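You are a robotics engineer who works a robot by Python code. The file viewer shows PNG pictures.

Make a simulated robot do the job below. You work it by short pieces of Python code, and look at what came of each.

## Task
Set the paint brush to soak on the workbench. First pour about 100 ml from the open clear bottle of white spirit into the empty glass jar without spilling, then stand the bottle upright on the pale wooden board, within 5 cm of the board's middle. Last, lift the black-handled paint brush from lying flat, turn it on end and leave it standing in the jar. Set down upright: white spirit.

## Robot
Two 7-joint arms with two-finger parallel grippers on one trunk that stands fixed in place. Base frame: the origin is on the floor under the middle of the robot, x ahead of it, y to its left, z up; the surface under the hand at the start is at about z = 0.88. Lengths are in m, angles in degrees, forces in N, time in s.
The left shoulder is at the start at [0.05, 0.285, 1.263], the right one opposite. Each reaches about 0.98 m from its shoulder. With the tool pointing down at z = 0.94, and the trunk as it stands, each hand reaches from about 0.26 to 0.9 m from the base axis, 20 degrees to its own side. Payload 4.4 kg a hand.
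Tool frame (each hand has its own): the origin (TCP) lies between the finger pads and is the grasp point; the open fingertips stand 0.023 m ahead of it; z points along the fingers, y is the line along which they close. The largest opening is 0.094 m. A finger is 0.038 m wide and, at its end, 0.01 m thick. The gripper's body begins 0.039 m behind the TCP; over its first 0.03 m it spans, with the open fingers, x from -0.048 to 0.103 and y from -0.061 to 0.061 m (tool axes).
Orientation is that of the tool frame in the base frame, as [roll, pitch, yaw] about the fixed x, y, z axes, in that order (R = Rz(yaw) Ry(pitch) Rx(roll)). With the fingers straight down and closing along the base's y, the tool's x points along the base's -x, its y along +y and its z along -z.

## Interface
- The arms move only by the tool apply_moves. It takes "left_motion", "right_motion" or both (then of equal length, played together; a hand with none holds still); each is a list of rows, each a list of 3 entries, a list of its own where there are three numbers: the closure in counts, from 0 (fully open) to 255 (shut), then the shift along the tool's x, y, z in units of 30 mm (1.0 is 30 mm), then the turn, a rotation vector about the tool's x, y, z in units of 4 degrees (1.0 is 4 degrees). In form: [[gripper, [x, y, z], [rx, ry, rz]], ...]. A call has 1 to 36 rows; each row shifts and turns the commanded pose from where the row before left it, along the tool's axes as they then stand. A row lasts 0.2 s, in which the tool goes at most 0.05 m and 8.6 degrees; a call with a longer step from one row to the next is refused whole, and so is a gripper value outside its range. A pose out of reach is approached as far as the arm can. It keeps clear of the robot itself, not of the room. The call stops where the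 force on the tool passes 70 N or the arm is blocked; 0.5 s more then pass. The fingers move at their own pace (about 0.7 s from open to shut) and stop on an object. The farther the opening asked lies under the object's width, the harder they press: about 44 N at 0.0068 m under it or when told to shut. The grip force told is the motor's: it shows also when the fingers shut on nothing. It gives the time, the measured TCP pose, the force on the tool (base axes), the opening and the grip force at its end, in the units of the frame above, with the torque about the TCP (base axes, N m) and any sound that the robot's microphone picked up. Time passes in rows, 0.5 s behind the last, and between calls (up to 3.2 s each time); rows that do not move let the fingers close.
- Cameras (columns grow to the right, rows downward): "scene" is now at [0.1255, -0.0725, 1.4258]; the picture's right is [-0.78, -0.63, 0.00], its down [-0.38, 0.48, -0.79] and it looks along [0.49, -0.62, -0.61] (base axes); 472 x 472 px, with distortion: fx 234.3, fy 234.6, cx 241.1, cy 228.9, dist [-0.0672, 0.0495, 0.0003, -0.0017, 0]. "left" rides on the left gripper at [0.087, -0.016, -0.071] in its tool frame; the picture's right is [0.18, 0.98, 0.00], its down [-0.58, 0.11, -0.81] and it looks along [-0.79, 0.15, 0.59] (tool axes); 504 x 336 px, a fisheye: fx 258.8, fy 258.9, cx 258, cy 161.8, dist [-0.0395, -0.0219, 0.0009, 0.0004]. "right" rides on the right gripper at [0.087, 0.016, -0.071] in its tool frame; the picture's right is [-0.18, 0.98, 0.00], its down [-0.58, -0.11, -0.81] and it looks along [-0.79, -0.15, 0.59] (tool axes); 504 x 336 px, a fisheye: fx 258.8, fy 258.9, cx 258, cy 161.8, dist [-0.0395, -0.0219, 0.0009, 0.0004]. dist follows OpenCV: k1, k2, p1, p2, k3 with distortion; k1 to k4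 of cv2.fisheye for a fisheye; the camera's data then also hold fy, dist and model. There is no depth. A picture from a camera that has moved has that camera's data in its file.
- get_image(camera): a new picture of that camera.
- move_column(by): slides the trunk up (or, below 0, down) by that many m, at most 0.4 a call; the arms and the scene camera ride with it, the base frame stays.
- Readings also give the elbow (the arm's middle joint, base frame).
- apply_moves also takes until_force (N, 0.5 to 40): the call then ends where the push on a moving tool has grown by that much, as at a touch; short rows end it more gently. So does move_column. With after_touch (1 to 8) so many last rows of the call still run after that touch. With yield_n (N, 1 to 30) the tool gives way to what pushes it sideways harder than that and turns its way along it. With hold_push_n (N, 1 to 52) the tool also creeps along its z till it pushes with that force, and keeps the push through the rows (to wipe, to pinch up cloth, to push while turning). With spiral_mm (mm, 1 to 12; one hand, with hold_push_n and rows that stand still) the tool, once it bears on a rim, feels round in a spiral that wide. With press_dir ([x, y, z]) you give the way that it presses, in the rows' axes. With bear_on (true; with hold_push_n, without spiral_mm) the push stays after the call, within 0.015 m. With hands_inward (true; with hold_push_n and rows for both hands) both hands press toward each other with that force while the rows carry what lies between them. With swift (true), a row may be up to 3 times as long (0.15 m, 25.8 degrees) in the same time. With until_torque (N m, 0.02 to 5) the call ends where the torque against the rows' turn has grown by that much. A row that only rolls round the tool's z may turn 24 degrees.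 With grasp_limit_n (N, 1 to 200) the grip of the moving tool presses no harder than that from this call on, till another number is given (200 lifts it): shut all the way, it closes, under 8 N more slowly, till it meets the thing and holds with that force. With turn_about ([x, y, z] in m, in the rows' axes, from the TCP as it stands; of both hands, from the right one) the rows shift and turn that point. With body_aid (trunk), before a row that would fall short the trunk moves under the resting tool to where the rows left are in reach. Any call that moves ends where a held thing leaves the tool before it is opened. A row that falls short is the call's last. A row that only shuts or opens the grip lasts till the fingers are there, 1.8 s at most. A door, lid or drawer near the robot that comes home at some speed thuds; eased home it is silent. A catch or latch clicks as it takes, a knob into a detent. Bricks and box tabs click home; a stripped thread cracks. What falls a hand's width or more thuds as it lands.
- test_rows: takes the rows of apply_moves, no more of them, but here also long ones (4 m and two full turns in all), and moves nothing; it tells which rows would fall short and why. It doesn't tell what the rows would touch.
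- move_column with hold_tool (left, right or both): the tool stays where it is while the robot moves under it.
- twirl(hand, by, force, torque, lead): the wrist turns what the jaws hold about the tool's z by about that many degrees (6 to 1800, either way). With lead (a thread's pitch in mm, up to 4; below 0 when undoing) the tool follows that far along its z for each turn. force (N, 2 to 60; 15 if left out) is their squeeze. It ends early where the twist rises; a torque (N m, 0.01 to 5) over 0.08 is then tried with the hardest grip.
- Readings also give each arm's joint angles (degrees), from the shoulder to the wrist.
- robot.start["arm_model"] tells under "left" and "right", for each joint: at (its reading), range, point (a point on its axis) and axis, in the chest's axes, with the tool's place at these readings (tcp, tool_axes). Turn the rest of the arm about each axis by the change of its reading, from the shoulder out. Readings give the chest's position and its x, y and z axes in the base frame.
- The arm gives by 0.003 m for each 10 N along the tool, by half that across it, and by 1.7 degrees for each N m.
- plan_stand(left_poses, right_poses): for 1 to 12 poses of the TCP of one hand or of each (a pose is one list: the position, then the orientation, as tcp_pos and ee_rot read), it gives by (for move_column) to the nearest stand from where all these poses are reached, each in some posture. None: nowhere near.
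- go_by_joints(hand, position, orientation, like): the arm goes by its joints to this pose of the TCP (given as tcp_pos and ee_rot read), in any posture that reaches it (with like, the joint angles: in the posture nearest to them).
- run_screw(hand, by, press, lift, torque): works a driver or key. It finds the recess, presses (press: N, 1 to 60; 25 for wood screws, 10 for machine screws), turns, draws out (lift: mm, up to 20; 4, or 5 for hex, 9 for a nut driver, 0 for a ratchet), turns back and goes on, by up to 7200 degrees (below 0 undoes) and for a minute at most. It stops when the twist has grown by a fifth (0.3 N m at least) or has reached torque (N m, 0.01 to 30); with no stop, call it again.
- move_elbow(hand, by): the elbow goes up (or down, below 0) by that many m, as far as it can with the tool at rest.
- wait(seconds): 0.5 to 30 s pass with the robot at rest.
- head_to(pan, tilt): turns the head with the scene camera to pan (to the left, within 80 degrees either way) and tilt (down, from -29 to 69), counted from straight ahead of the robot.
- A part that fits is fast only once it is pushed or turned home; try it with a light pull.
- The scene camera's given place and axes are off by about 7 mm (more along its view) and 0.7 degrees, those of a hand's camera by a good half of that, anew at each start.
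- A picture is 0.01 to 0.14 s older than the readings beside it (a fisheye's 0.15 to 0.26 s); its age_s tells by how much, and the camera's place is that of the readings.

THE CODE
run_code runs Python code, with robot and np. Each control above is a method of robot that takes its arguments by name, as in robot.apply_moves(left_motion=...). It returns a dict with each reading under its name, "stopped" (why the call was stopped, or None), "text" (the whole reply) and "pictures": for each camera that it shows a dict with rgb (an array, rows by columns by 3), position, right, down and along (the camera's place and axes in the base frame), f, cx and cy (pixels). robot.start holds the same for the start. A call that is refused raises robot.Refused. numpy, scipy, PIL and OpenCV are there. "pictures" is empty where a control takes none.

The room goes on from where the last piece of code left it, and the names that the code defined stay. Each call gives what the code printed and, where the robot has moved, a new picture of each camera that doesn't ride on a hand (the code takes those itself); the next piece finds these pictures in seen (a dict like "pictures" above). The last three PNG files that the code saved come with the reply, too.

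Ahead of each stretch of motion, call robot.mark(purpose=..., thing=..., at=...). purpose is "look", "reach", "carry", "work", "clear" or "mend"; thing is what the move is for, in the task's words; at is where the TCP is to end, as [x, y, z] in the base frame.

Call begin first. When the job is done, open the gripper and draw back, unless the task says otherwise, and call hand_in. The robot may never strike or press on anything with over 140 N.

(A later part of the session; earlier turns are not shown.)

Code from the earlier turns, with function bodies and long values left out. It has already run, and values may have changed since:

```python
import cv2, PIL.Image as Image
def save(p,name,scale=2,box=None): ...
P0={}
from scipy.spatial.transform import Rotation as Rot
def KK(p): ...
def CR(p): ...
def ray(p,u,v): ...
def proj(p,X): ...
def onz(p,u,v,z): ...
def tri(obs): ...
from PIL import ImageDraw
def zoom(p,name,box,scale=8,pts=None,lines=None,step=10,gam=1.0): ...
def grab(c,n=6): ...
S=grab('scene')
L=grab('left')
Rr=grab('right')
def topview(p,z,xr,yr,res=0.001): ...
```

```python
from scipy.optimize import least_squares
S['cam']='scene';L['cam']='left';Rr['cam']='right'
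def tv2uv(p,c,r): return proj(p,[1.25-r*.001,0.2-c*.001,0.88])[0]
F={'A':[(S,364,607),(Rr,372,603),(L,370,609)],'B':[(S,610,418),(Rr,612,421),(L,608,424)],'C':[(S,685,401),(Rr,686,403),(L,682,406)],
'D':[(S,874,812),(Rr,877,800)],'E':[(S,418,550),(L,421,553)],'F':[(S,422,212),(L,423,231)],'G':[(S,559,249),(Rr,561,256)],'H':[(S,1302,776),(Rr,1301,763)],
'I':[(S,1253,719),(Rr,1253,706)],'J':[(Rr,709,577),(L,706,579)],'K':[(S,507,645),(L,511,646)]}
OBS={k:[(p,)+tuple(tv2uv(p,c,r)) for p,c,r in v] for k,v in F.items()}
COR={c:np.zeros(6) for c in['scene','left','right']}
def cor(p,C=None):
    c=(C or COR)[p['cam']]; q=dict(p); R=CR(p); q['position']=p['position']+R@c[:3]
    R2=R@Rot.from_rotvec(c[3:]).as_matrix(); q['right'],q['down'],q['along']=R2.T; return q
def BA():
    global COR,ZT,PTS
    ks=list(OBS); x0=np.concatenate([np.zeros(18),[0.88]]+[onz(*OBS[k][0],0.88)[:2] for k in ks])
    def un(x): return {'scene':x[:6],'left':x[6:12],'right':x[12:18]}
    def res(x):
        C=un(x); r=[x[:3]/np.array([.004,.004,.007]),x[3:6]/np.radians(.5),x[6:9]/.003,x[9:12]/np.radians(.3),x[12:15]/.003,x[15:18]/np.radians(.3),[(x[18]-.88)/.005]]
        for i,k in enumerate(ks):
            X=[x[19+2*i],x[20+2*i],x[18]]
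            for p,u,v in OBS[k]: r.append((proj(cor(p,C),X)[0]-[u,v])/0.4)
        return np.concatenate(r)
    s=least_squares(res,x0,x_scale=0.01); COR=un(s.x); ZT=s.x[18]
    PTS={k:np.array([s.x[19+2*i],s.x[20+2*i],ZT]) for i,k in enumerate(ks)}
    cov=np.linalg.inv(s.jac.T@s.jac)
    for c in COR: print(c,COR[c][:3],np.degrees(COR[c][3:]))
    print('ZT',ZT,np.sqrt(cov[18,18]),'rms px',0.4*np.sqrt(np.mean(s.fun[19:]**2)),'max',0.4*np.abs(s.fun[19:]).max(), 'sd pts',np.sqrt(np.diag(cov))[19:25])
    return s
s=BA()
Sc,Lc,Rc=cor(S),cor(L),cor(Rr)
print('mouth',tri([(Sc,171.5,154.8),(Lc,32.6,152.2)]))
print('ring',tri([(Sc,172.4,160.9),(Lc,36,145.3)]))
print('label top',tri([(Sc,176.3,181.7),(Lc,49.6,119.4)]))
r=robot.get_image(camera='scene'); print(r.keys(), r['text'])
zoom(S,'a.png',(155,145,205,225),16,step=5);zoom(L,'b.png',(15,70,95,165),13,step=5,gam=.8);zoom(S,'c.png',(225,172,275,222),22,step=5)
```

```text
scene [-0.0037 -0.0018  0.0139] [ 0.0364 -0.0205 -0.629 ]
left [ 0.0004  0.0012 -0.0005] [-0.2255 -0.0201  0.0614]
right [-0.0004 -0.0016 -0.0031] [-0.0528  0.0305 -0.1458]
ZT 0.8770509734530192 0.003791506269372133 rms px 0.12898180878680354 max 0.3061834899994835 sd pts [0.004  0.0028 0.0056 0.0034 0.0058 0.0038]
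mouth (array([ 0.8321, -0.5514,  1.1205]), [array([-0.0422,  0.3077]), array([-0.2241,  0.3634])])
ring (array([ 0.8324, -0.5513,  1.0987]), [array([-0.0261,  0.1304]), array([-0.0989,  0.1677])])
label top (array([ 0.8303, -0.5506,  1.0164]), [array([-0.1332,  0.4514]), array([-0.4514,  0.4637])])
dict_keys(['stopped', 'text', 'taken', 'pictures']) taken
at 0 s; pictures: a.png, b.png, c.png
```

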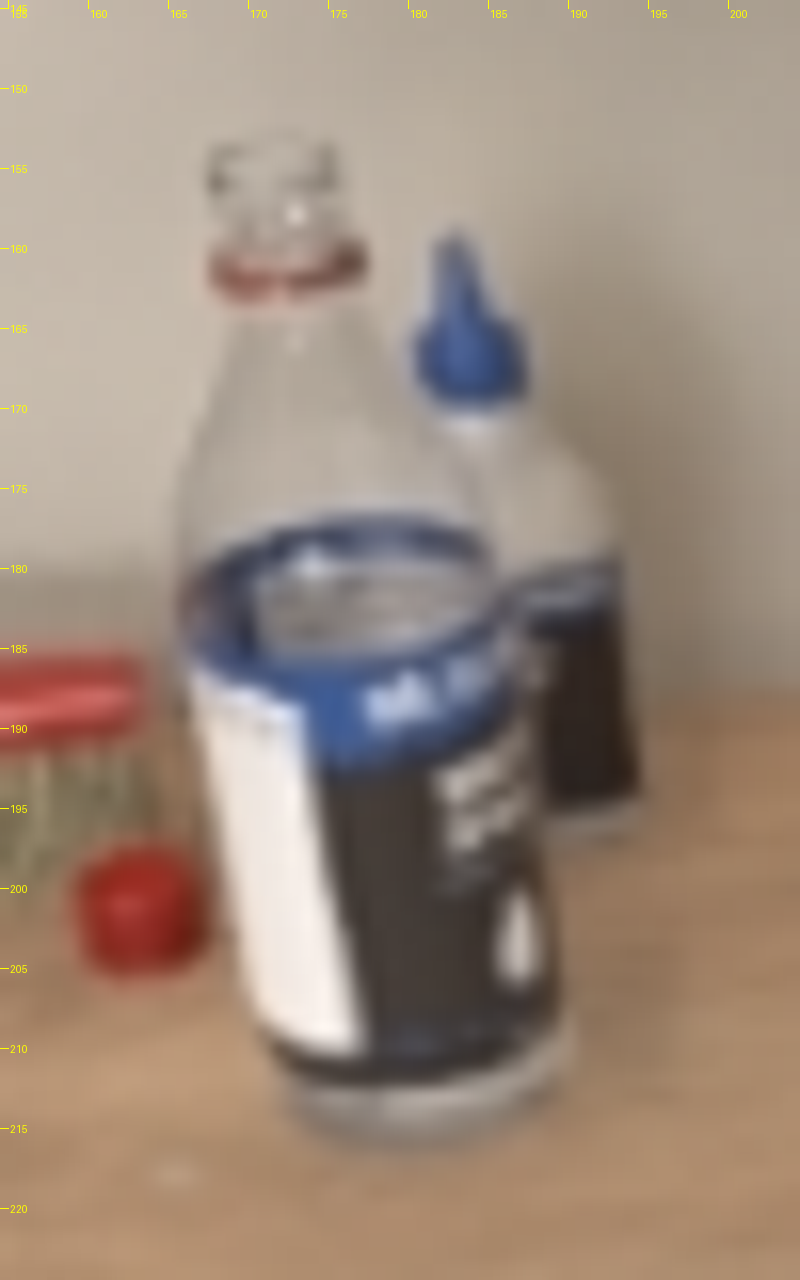

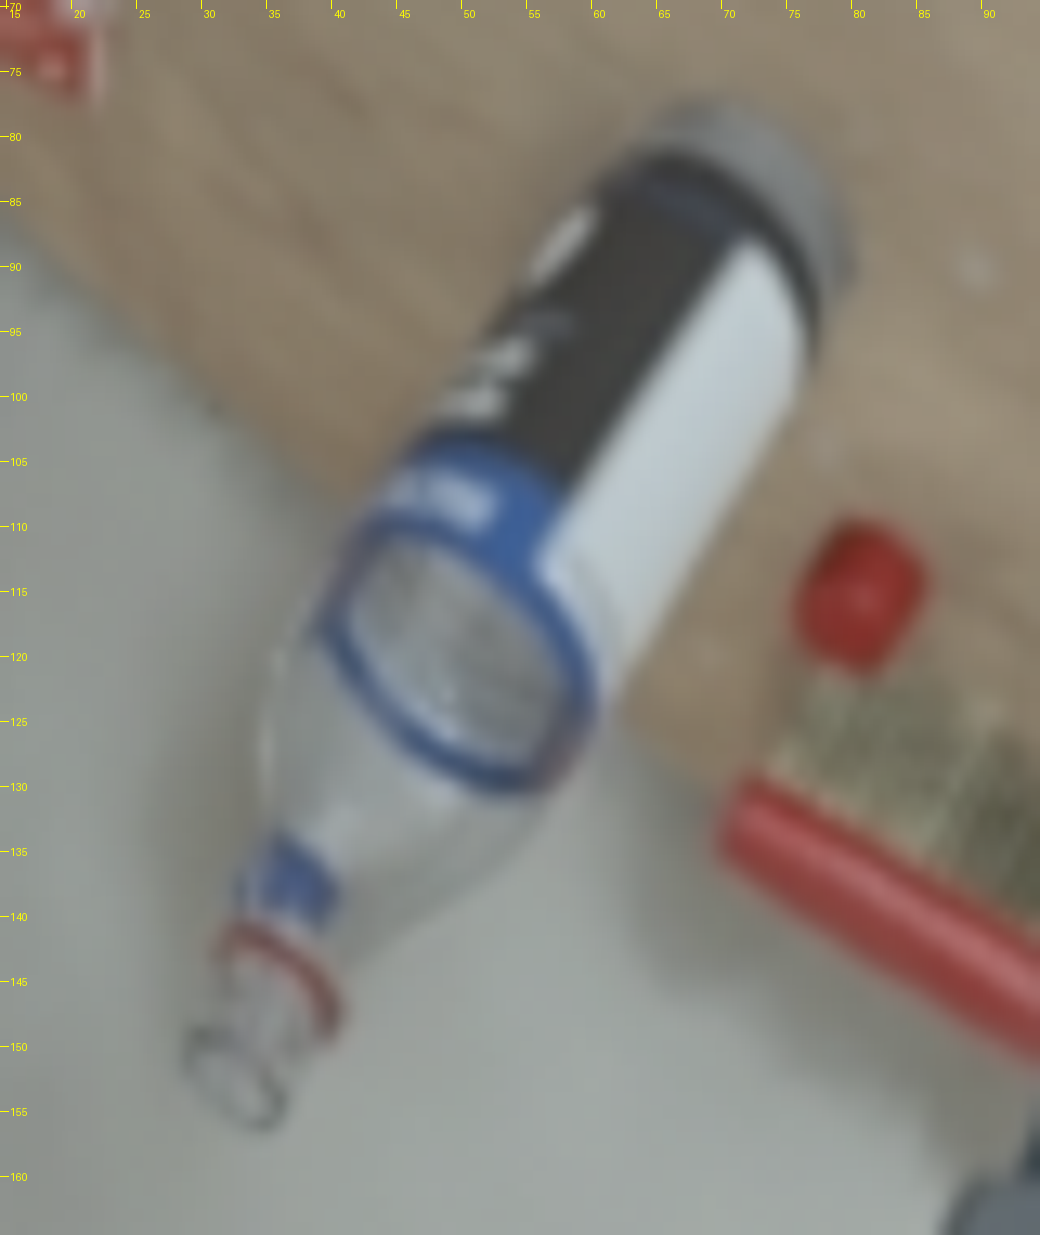

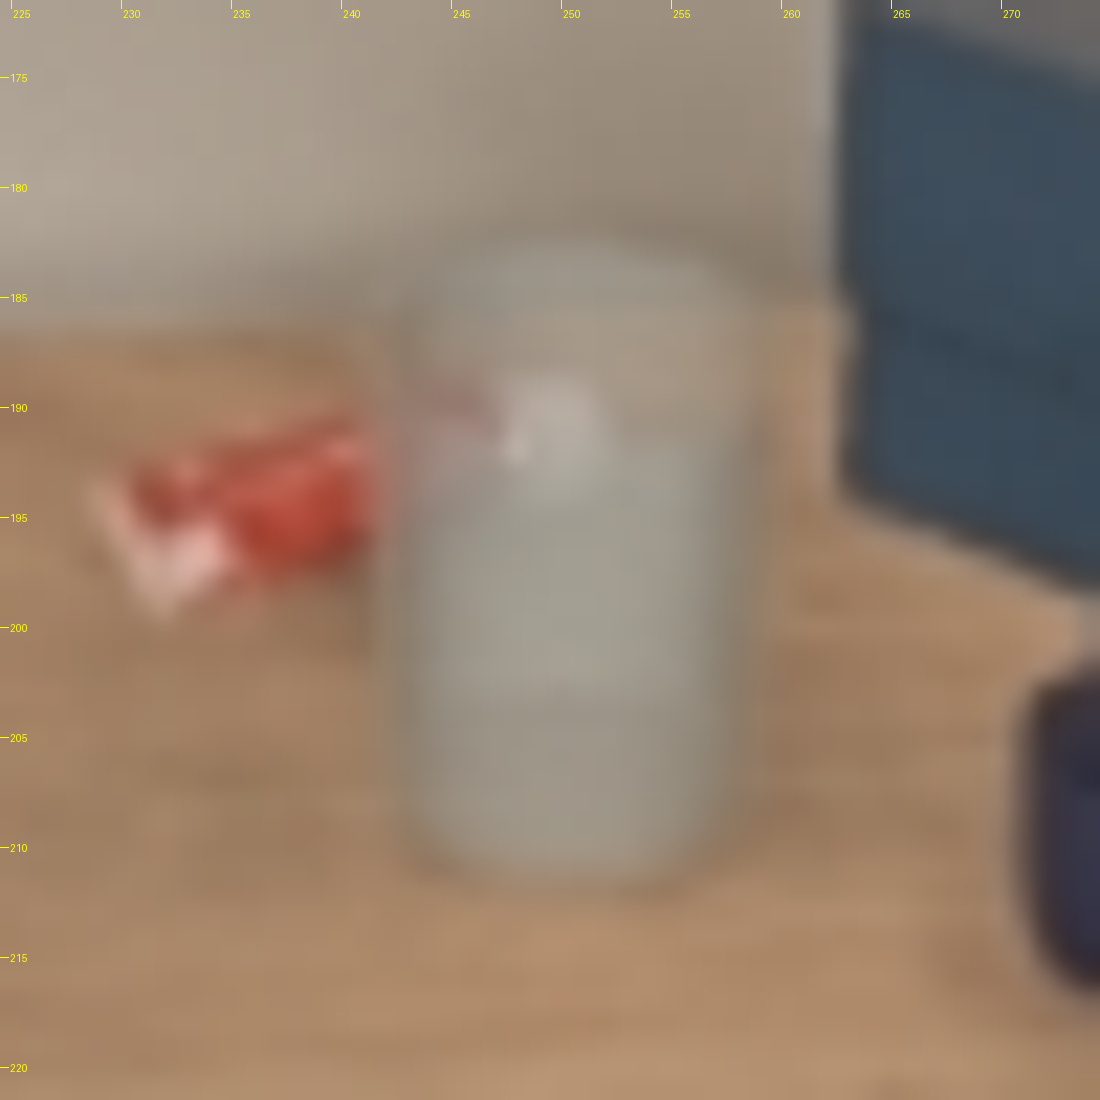

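```python
def circ(c,r,R=np.eye(3),n=40):
    a=np.linspace(0,2*np.pi,n); return np.array(c)+np.stack([r*np.cos(a),r*np.sin(a),0*a],1)@R.T
BX=np.array([0.8315,-0.551])
prof=[(0,0.034),(0.016,0.0375),(0.139,0.0375),(0.155,0.0365),(0.175,0.030),(0.2,0.018),(0.2215,0.0155),(0.2435,0.013)]
JX=onz(Sc,250.1,207.0,ZT)[:2]; print(JX)
def ov(p):
    return [proj(p,circ([*BX,ZT+h],r)) for h,r in prof]+[proj(p,circ([*JX,ZT+h],r)) for h,r in [(0,0.034),(0.098,0.0355)]]
zoom(S,'a.png',(155,145,270,225),12,step=5,lines=ov(Sc));zoom(L,'b.png',(5,35,95,165),10,step=5,gam=.8,lines=ov(Lc));zoom(Rr,'c.png',(160,120,300,220),9,lines=ov(Rc))
AM=robot.start['arm_model']
def FK(q,hand='right',chest=np.array([0,0,1.2635])):
    m=AM[hand]; R=np.eye(3); t=np.zeros(3); pts=[];ax=[]
    for i in range(7):
        p=np.array(m['point'][i]);a=np.array(m['axis'][i]);a=a/np.linalg.norm(a)
        pts.append(R@p+t+chest);ax.append(R@a)
        Ri=Rot.from_rotvec(a*np.radians(q[i]-m['at'][i])).as_matrix()
        t=t+R@(p-Ri@p); R=R@Ri
    return R@np.array(m['tcp'])+t+chest, R@np.array(m['tool_axes']).T, np.array(pts), np.array(ax)
def IK(pos,R,q0,hand='right',chest=np.array([0,0,1.2635]),it=60):
    q=np.array(q0,float); rg=np.array(AM[hand]['range'])
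    for _ in range(it):
        p,Rq,pts,ax=FK(q,hand,chest)
        e=np.concatenate([pos-p,0.3*Rot.from_matrix(R@Rq.T).as_rotvec()])
        if np.linalg.norm(e)<1e-4: break
        J=np.concatenate([np.cross(ax,p-pts).T,0.3*ax.T])
        dq=np.degrees(J.T@np.linalg.solve(J@J.T+1e-4*np.eye(6),e))
        dq*=min(1,10/np.abs(dq).max()); q=np.clip(q+dq,rg[:,0],rg[:,1])
    return q,np.linalg.norm(e)
def side(yaw,pitch=0,roll=0):
    # tool z along yaw, pitched down by pitch; tool x up; then rolled about tool z
    B=np.array([[0,0,1],[0,-1,0],[1,0,0.]])
    return Rot.from_euler('z',yaw,degrees=True).as_matrix()@Rot.from_euler('y',pitch,degrees=True).as_matrix()@B@Rot.from_euler('z',roll,degrees=True).as_matrix()
def rpy(R): return Rot.from_matrix(R).as_euler('xyz',degrees=True)
def Rof(e): return Rot.from_euler('xyz',e,degrees=True).as_matrix()
rng=np.random.default_rng(0); rg=np.array(AM['right']['range'])
for k in range(14):
    q,e=IK(np.array([*BX,0.975]),side(-20),rng.uniform(rg[:,0],rg[:,1]),it=150)
    if e<1e-3: print(q.round(0),FK(q)[2][3])
print(FK([0,0,0,0,0,0,0])[:2])
```

```text
[ 0.6392 -0.7675]
[ 68.  47. -95.  62. 146.  43. 129.] [ 0.3279 -0.5787  1.1482]
[  92.    1.  147.   62. -161.   52. -158.] [ 0.47   -0.3042  1.2578]
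[  35.   11.   16.   62.   -9.   -8. -172.] [ 0.3019 -0.3671  0.937 ]
[  69.  -13.   98.   62. -139.   38. -124.] [ 0.4365 -0.2099  1.1158]
[  43.   -4.   44.   62. -134.   16.  -77.] [ 0.3477 -0.2711  0.9669]
[  34.   15.    9.   62.  -28.  -10. -146.] [ 0.2937 -0.3938  0.9385]
[ 35.  12.  13.  62. 164.   9.  18.] [ 0.2989 -0.3763  0.9371]
[ 57.  46. -74.  62. -40. -39. -61.] [ 0.3084 -0.5755  1.1034]
[  37.    6.   23.   62. -164.    9.  -25.] [ 0.3127 -0.3382  0.9395]
(array([ 0.05  , -0.285 ,  0.2815]), array([[-1.    , -0.    ,  0.0001],
       [-0.    ,  1.    , -0.0002],
       [-0.0001, -0.0002, -1.    ]]))
at 0 s; pictures: a.png, b.png, c.png
```

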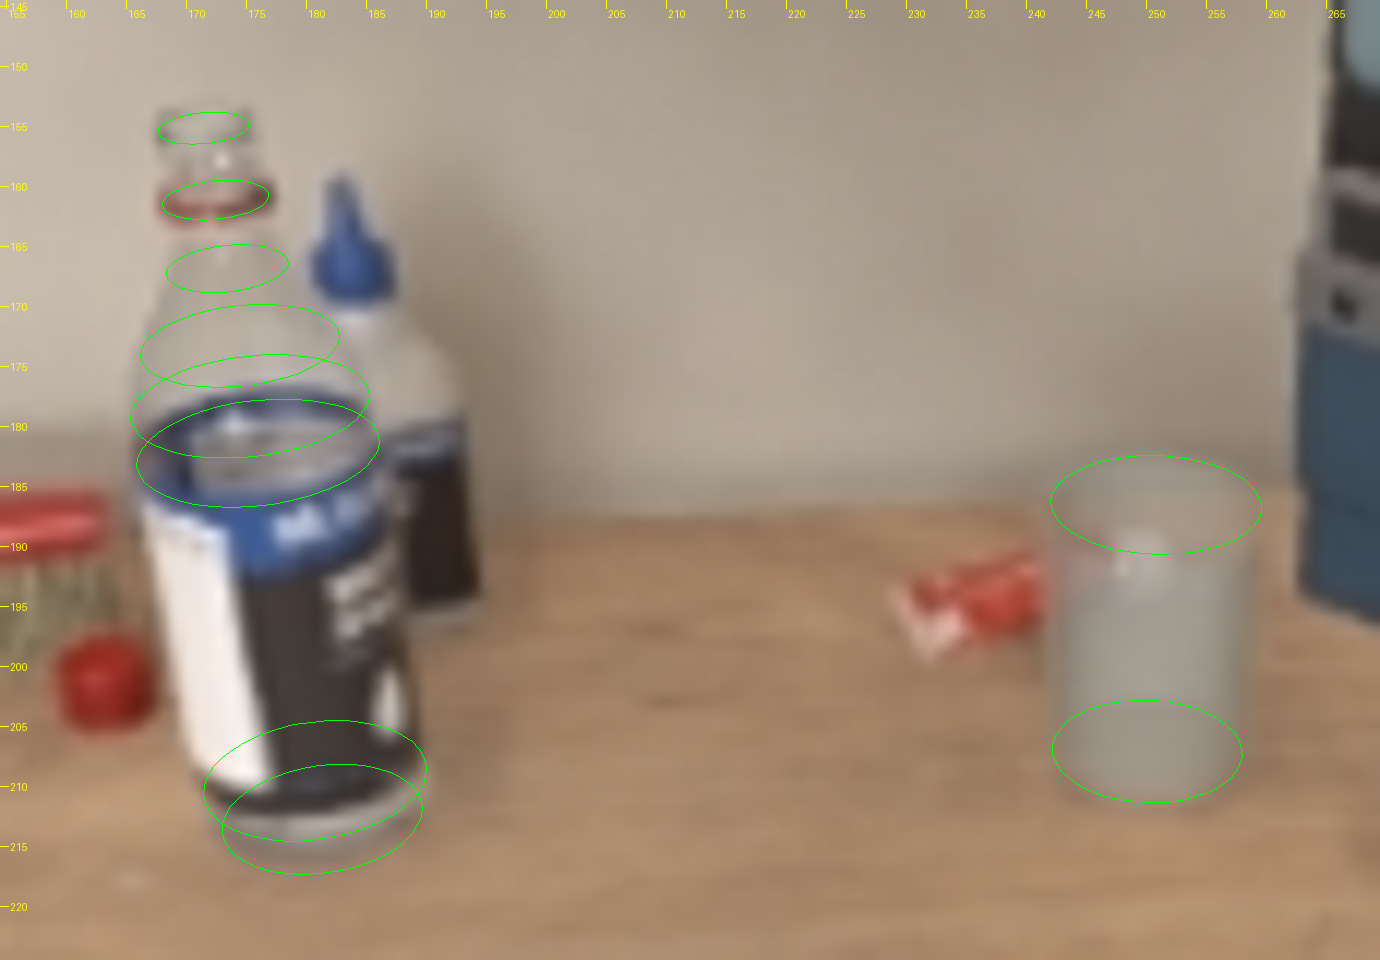

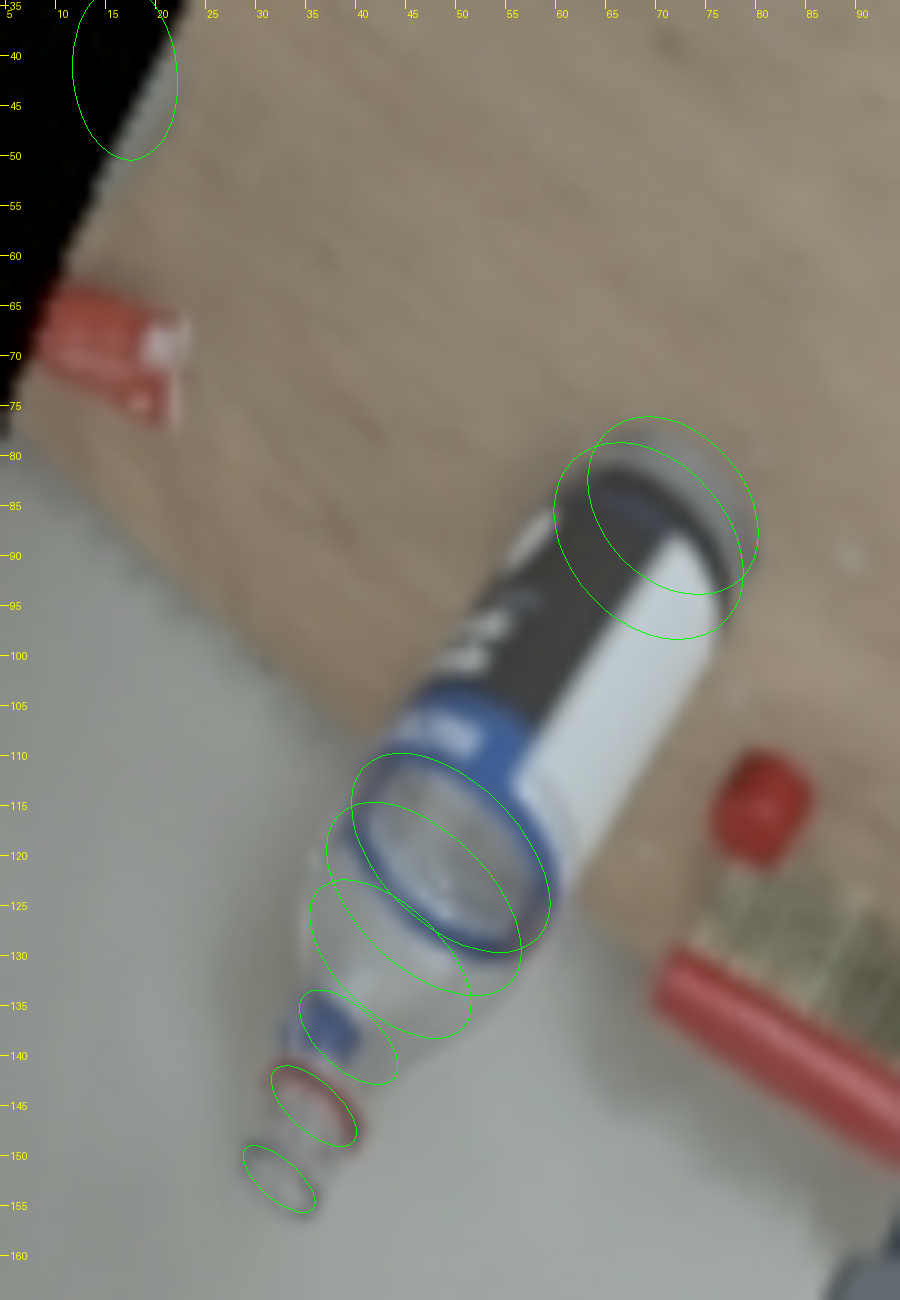

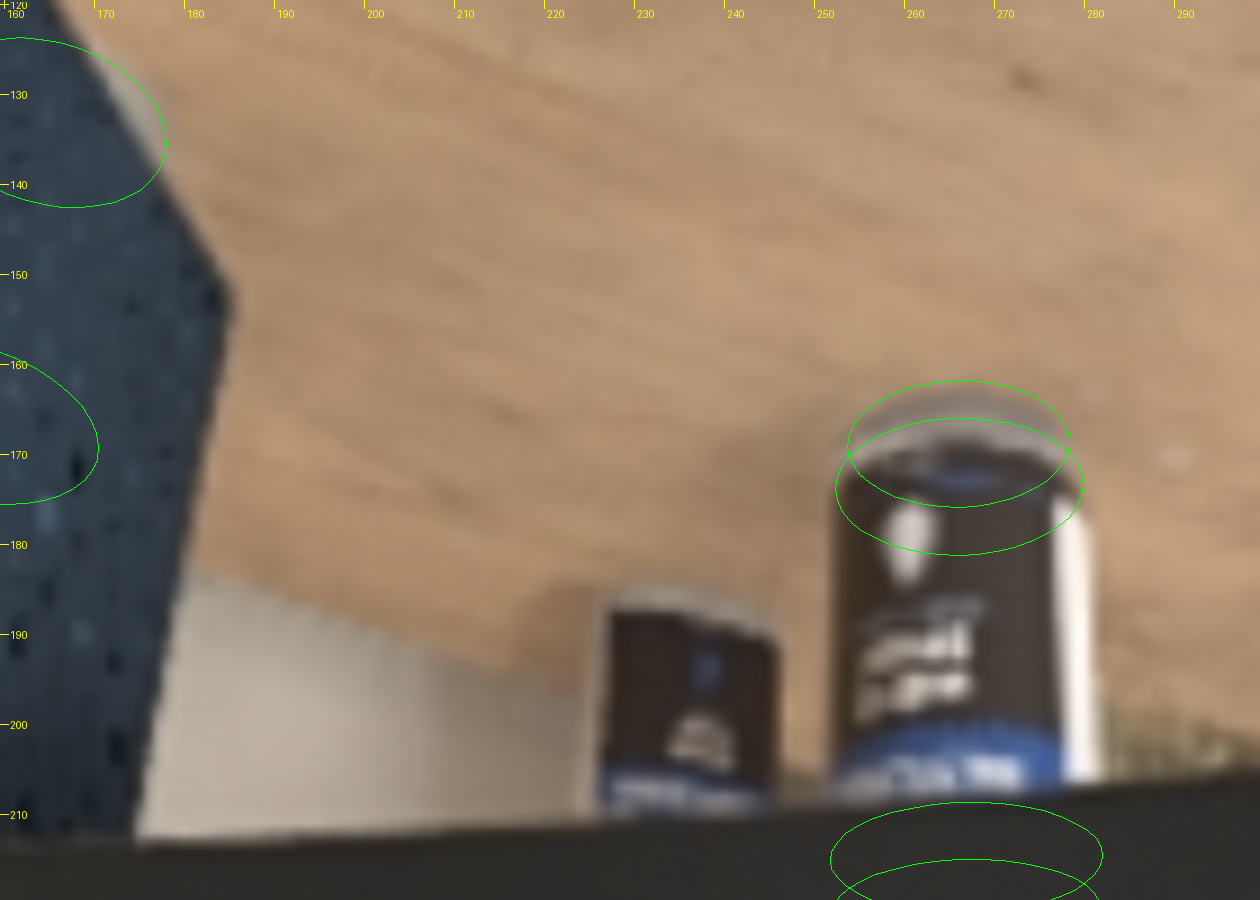

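```python
def IKe(pos,R,q0,ez,chest=np.array([0,0,1.2635])):
    def res(q):
        p,Rq,pts,ax=FK(q,'right',chest)
        return np.concatenate([(pos-p)*100,30*Rot.from_matrix(R@Rq.T).as_rotvec(),[(pts[3][2]-ez)*3]])
    s=least_squares(res,np.clip(q0,rg[:,0]+1,rg[:,1]-1),bounds=(rg[:,0],rg[:,1])); return s.x,np.linalg.norm(s.fun[:6])
q0=np.array(AM['right']['at'])
R0=Rof(robot.start['right_ee_rot']);p0=np.array(robot.start['right_tcp_pos'])
camT=(R0.T@(Rr['position']-p0),R0.T@CR(Rr))
def handcam(pos,R):
    q=dict(Rr); q['position']=pos+R@camT[0]; q['right'],q['down'],q['along']=(R@camT[1]).T; return q
keys=[('mid',[0.57,-0.52,1.14],side(-35),1.22),('pre',[0.73,-0.505,0.985],side(-25),1.15),('grasp',[0.826,-0.548,0.975],side(-25),1.13),('pour',[0.72,-0.63,0.99],side(-30,0,84),1.1),('board',[0.425,-0.555,0.995],side(-30),1.15),('brush',[0.69,-0.335,0.9],side(-46,90),1.25),('injar',[0.639,-0.767,1.04],side(-35),1.15)]
q=np.array([57,46,-74,62,-40,-39,-61.]);Q={}
for n,p,R,ez in keys:
    q,e=IKe(np.array(p),R,q if n!='brush' else np.array([60,70,-70,90,50,-80,-100.]),ez);Q[n]=q;print(n,q.round(0),round(e,4),FK(q)[2][3])
for t in np.linspace(0,1,9):
    p,R,pts,_=FK(q0+(Q['mid']-q0)*t); print(p,R[:,2],R[:,0],pts[3])
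hc=handcam(np.array(keys[0][1]),keys[0][2])
zoom(Rr,'a.png',(0,0,504,336),2,lines=ov(hc),step=50)
print(side(-30,0,84))
```

```text
mid [ 64.  78. -81. 122. -15. -80. -79.] 0.0 [ 0.1476 -0.6917  1.22  ]
pre [ 63.  57. -91.  87. -28. -62. -63.] 0.0 [ 0.2705 -0.6246  1.15  ]
grasp [ 64.  46. -87.  63. -31. -48. -59.] 0.0 [ 0.3227 -0.5758  1.13  ]
pour [ 41.  60. -57.  80. -34. -48.  14.] 0.0 [ 0.2055 -0.6398  1.1   ]
board [-40.  72.   1. 127. -46. -69. -67.] 0.0 [-0.019  -0.6839  1.15  ]
brush [  89.   38. -119.   76.   97.  -62.  -98.] 0.0 [ 0.3934 -0.5273  1.25  ]
injar [ 26.  73. -41.  83. -32. -42. -67.] 0.0 [ 0.1214 -0.6835  1.15  ]
[ 0.3399 -0.4819  1.2106] [ 0.      0.0002 -1.    ] [-1.     -0.0001  0.    ] [-0.0115 -0.6329  1.4915]
[ 0.3557 -0.5304  1.1858] [ 0.0977 -0.1355 -0.986 ] [-0.9617 -0.268  -0.0585] [-0.0177 -0.6564  1.4487]
[ 0.3754 -0.5689  1.161 ] [ 0.1918 -0.2703 -0.9435] [-0.854  -0.5197 -0.0247] [-0.0155 -0.6754  1.4052]
[ 0.4001 -0.5959  1.1387] [ 0.288  -0.3978 -0.8711] [-0.6903 -0.7167  0.099 ] [-0.0049 -0.6899  1.3627]
[ 0.4301 -0.6099  1.1215] [ 0.3914 -0.5096 -0.7663] [-0.4906 -0.82    0.2947] [ 0.0136 -0.6997  1.323 ]
[ 0.4648 -0.6099  1.112 ] [ 0.5035 -0.5951 -0.6263] [-0.285  -0.7988  0.5298] [ 0.0393 -0.7046  1.2876]
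[ 0.5021 -0.595   1.1118] [ 0.6206 -0.6422 -0.4499] [-0.1119 -0.6404  0.7598] [ 0.0711 -0.7049  1.258 ]
[ 0.5386 -0.5649  1.1215] [ 0.7318 -0.6383 -0.2387] [-0.0091 -0.3594  0.9331] [ 0.1077 -0.7005  1.2352]
[ 0.57 -0.52  1.14] [ 0.8192 -0.5736 -0.    ] [-0.  0.  1.] [ 0.1476 -0.6917  1.22  ]
[[-0.4973 -0.0523  0.866 ]
 [-0.8613 -0.0905 -0.5   ]
 [ 0.1045 -0.9945  0.    ]]
at 0 s; pictures: a.png
```

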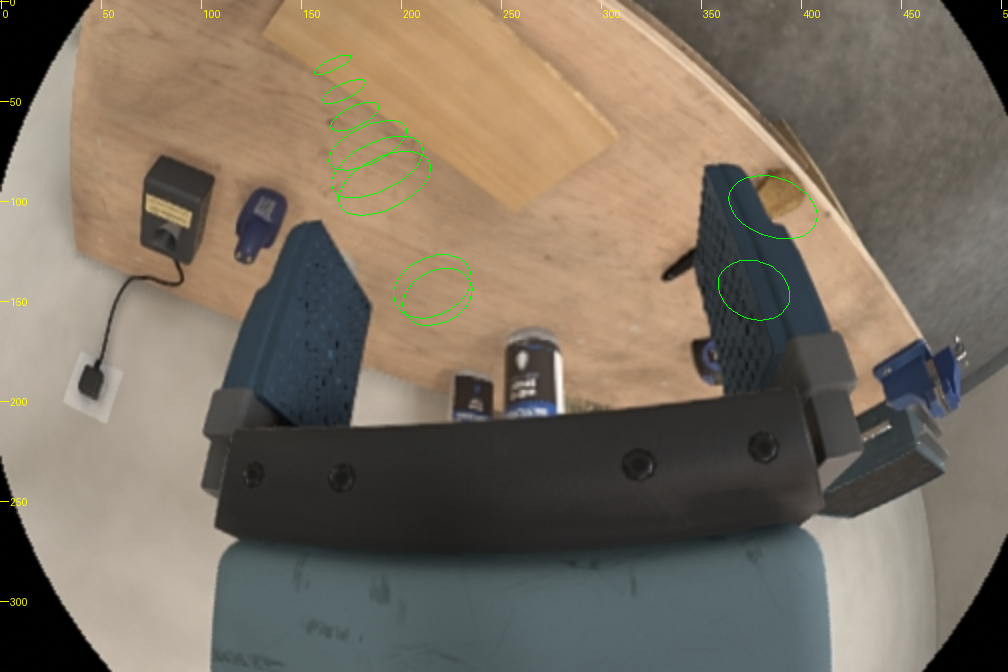

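```python
for i,(p,R) in enumerate([([0.55,-0.56,1.13],side(-42)),([0.55,-0.54,1.10],side(-38,-5)),([0.56,-0.55,1.08],side(-38))]):
    zoom(Rr,'abc'[i]+'.png',(0,0,504,236),2,lines=ov(handcam(np.array(p),R)),step=50)
```

```text
at 0 s; pictures: a.png, b.png, c.png
```

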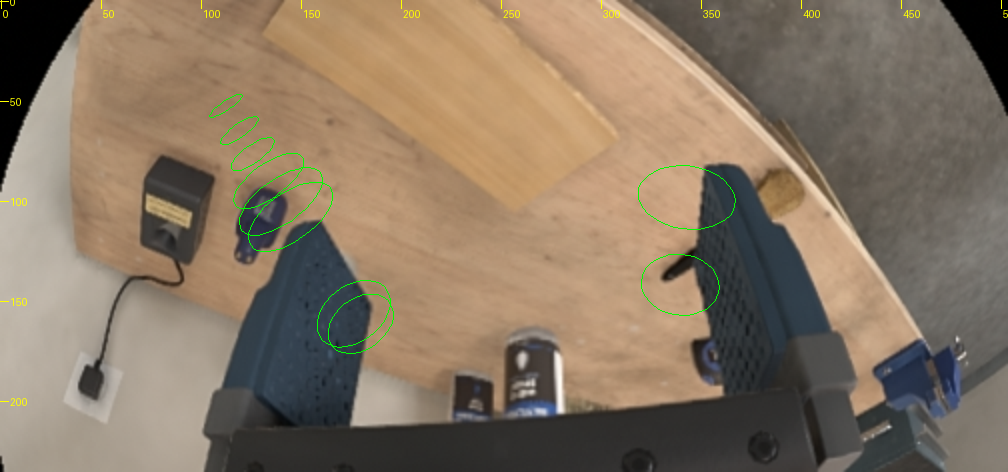

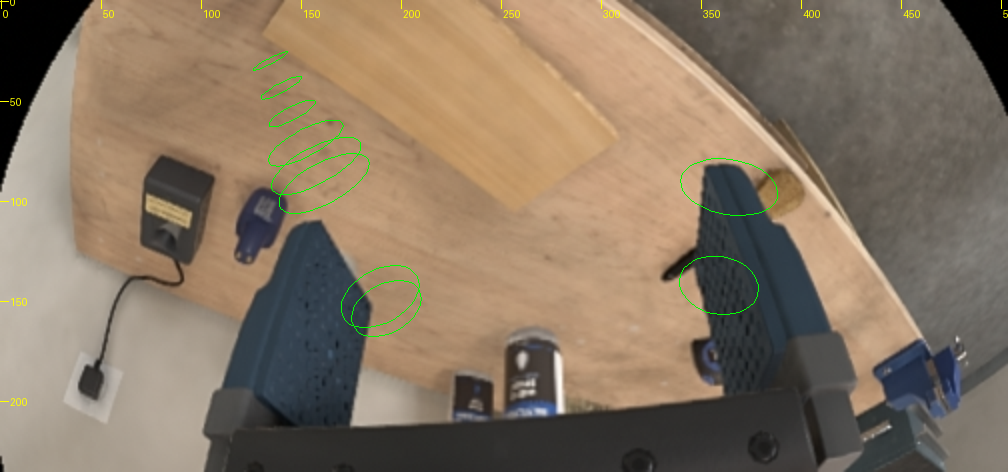

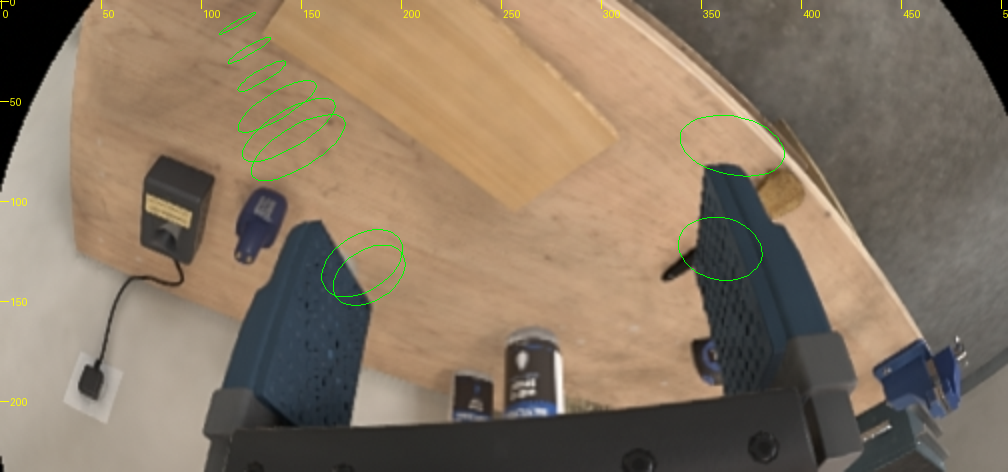

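```python
pm=np.array([0.55,-0.57,1.10]);Rm=side(-45)
qm,e=IKe(pm,Rm,Q['mid'],1.2);print(qm,e)
robot.mark(purpose='reach',thing='bottle of white spirit',at=[0.826,-0.548,0.975])
r=robot.go_by_joints(hand='right',position=pm.tolist(),orientation=rpy(Rm).tolist(),like=qm.tolist())
print(r['text'])
def G(c,n=4):
    p=grab(c,n);p['cam']=c;return p
R1=G('right');S1=G('scene')
zoom(R1,'a.png',(0,0,504,336),3,lines=ov(cor(R1)),step=50)
```

```text
[ 46.9611  78.595  -67.7936 118.8128 -18.0008 -85.7538 -76.337 ] 1.2988809263078294e-12
solution.py:74: UserWarning: Gimbal lock detected. Setting third angle to zero since it is not possible to uniquely determine all angles.
time_s: 3.5
left_tcp_pos: [0.5067, -0.0692, 1.3075]
left_ee_rot: [180.0, 0.1, 180.0]
left_contact_force: [0.0, -0.5, -0.5]
left_torque: [-0.01, 0.01, 0.04]
left_grip_width: 0.0937
left_grasp_force: 0.0
left_joint angles: [100.6, 5.9, -73.6, 88.9, -79.3, 107.4, -93.8]
left_elbow: [0.461, 0.3079, 1.3458]
right_tcp_pos: [0.5494, -0.57, 1.0983]
right_ee_rot: [142.8, -89.8, -7.6]
right_contact_force: [1.0, -0.4, -0.4]
right_torque: [-0.01, 0.01, 0.03]
right_grip_width: 0.0939
right_grasp_force: 0.1
right_joint angles: [44.1, 78.4, -64.5, 118.8, -18.1, -85.3, -77.1]
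right_elbow: [0.1277, -0.6912, 1.1966]
trunk travel left (down, up): [-0.343, 0.221]
chest position: [-0.0002, 0.0008, 1.263]
chest axes: [[1.0, 0.0, 0.0], [0.0, 1.0, -0.0001], [0.0, 0.0001, 1.0]]
head pan, tilt: [-51.3, 37.9]
at 4 s; pictures: scene, a.png
```

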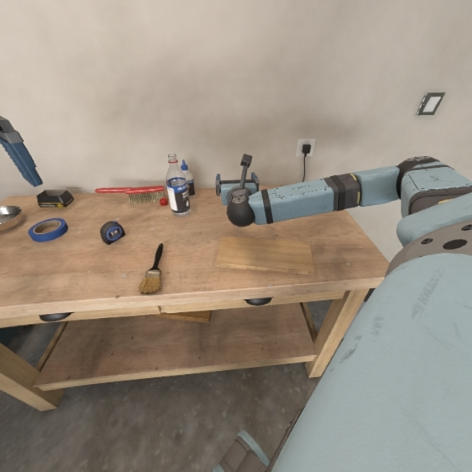

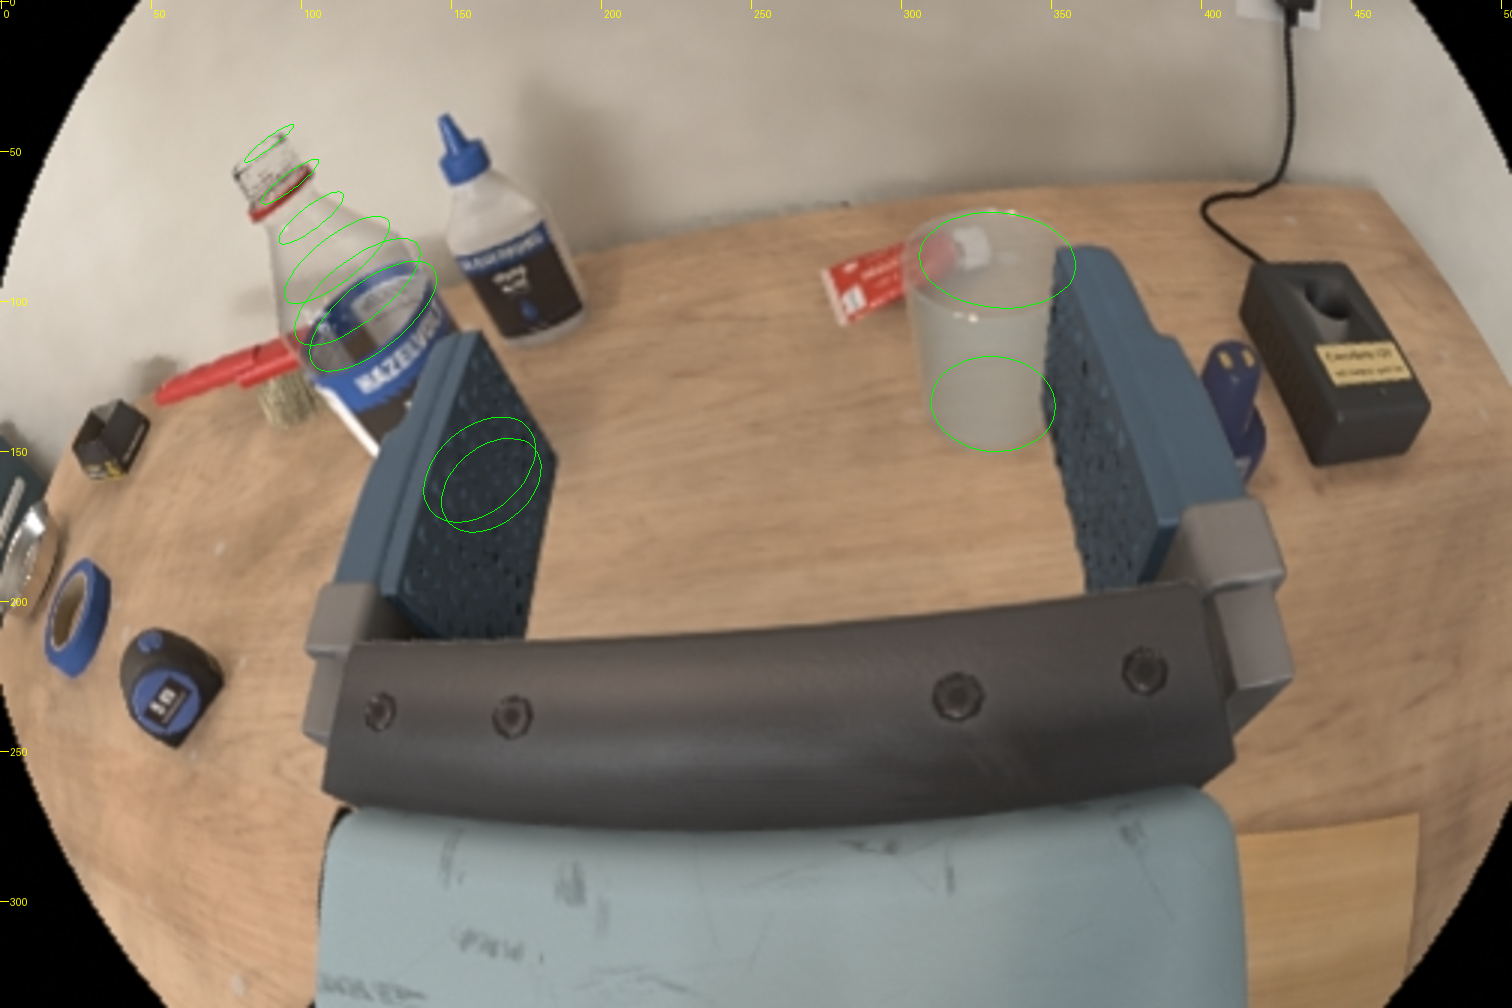

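```python
topview(R1,0.88,(0,1.25),(-1.2,0.2)).save('a.png')
zoom(R1,'b.png',(60,25,210,160),9)
zoom(R1,'c.png',(265,55,375,160),12,step=5)
for k,X in PTS.items(): print(k,X,proj(cor(R1),X))
```

```text
A [ 0.6453 -0.1698  0.8771] [[ 78.4166 360.0594]]
B [ 0.8319 -0.4108  0.8771] [[107.4974 211.6911]]
C [ 0.8501 -0.4854  0.8771] [[132.0779 179.0411]]
D [ 0.4488 -0.6793  0.8771] [[404.6678 244.9512]]
E [ 0.7015 -0.2219  0.8771] [[ 75.9062 324.6634]]
F [ 1.0294 -0.2237  0.8771] [[ 40.5102 206.7584]]
G [ 0.9975 -0.3591  0.8771] [[ 72.7542 179.141 ]]
H [ 0.4879 -1.1088  0.8771] [[455.178   80.2664]]
I [ 0.5451 -1.0597  0.8771] [[431.5318  77.7007]]
J [ 0.6745 -0.5091  0.8771] [[194.172  236.5843]]
K [ 0.6079 -0.3118  0.8771] [[129.9444 349.6113]]
at 4 s; pictures: a.png, b.png, c.png
```

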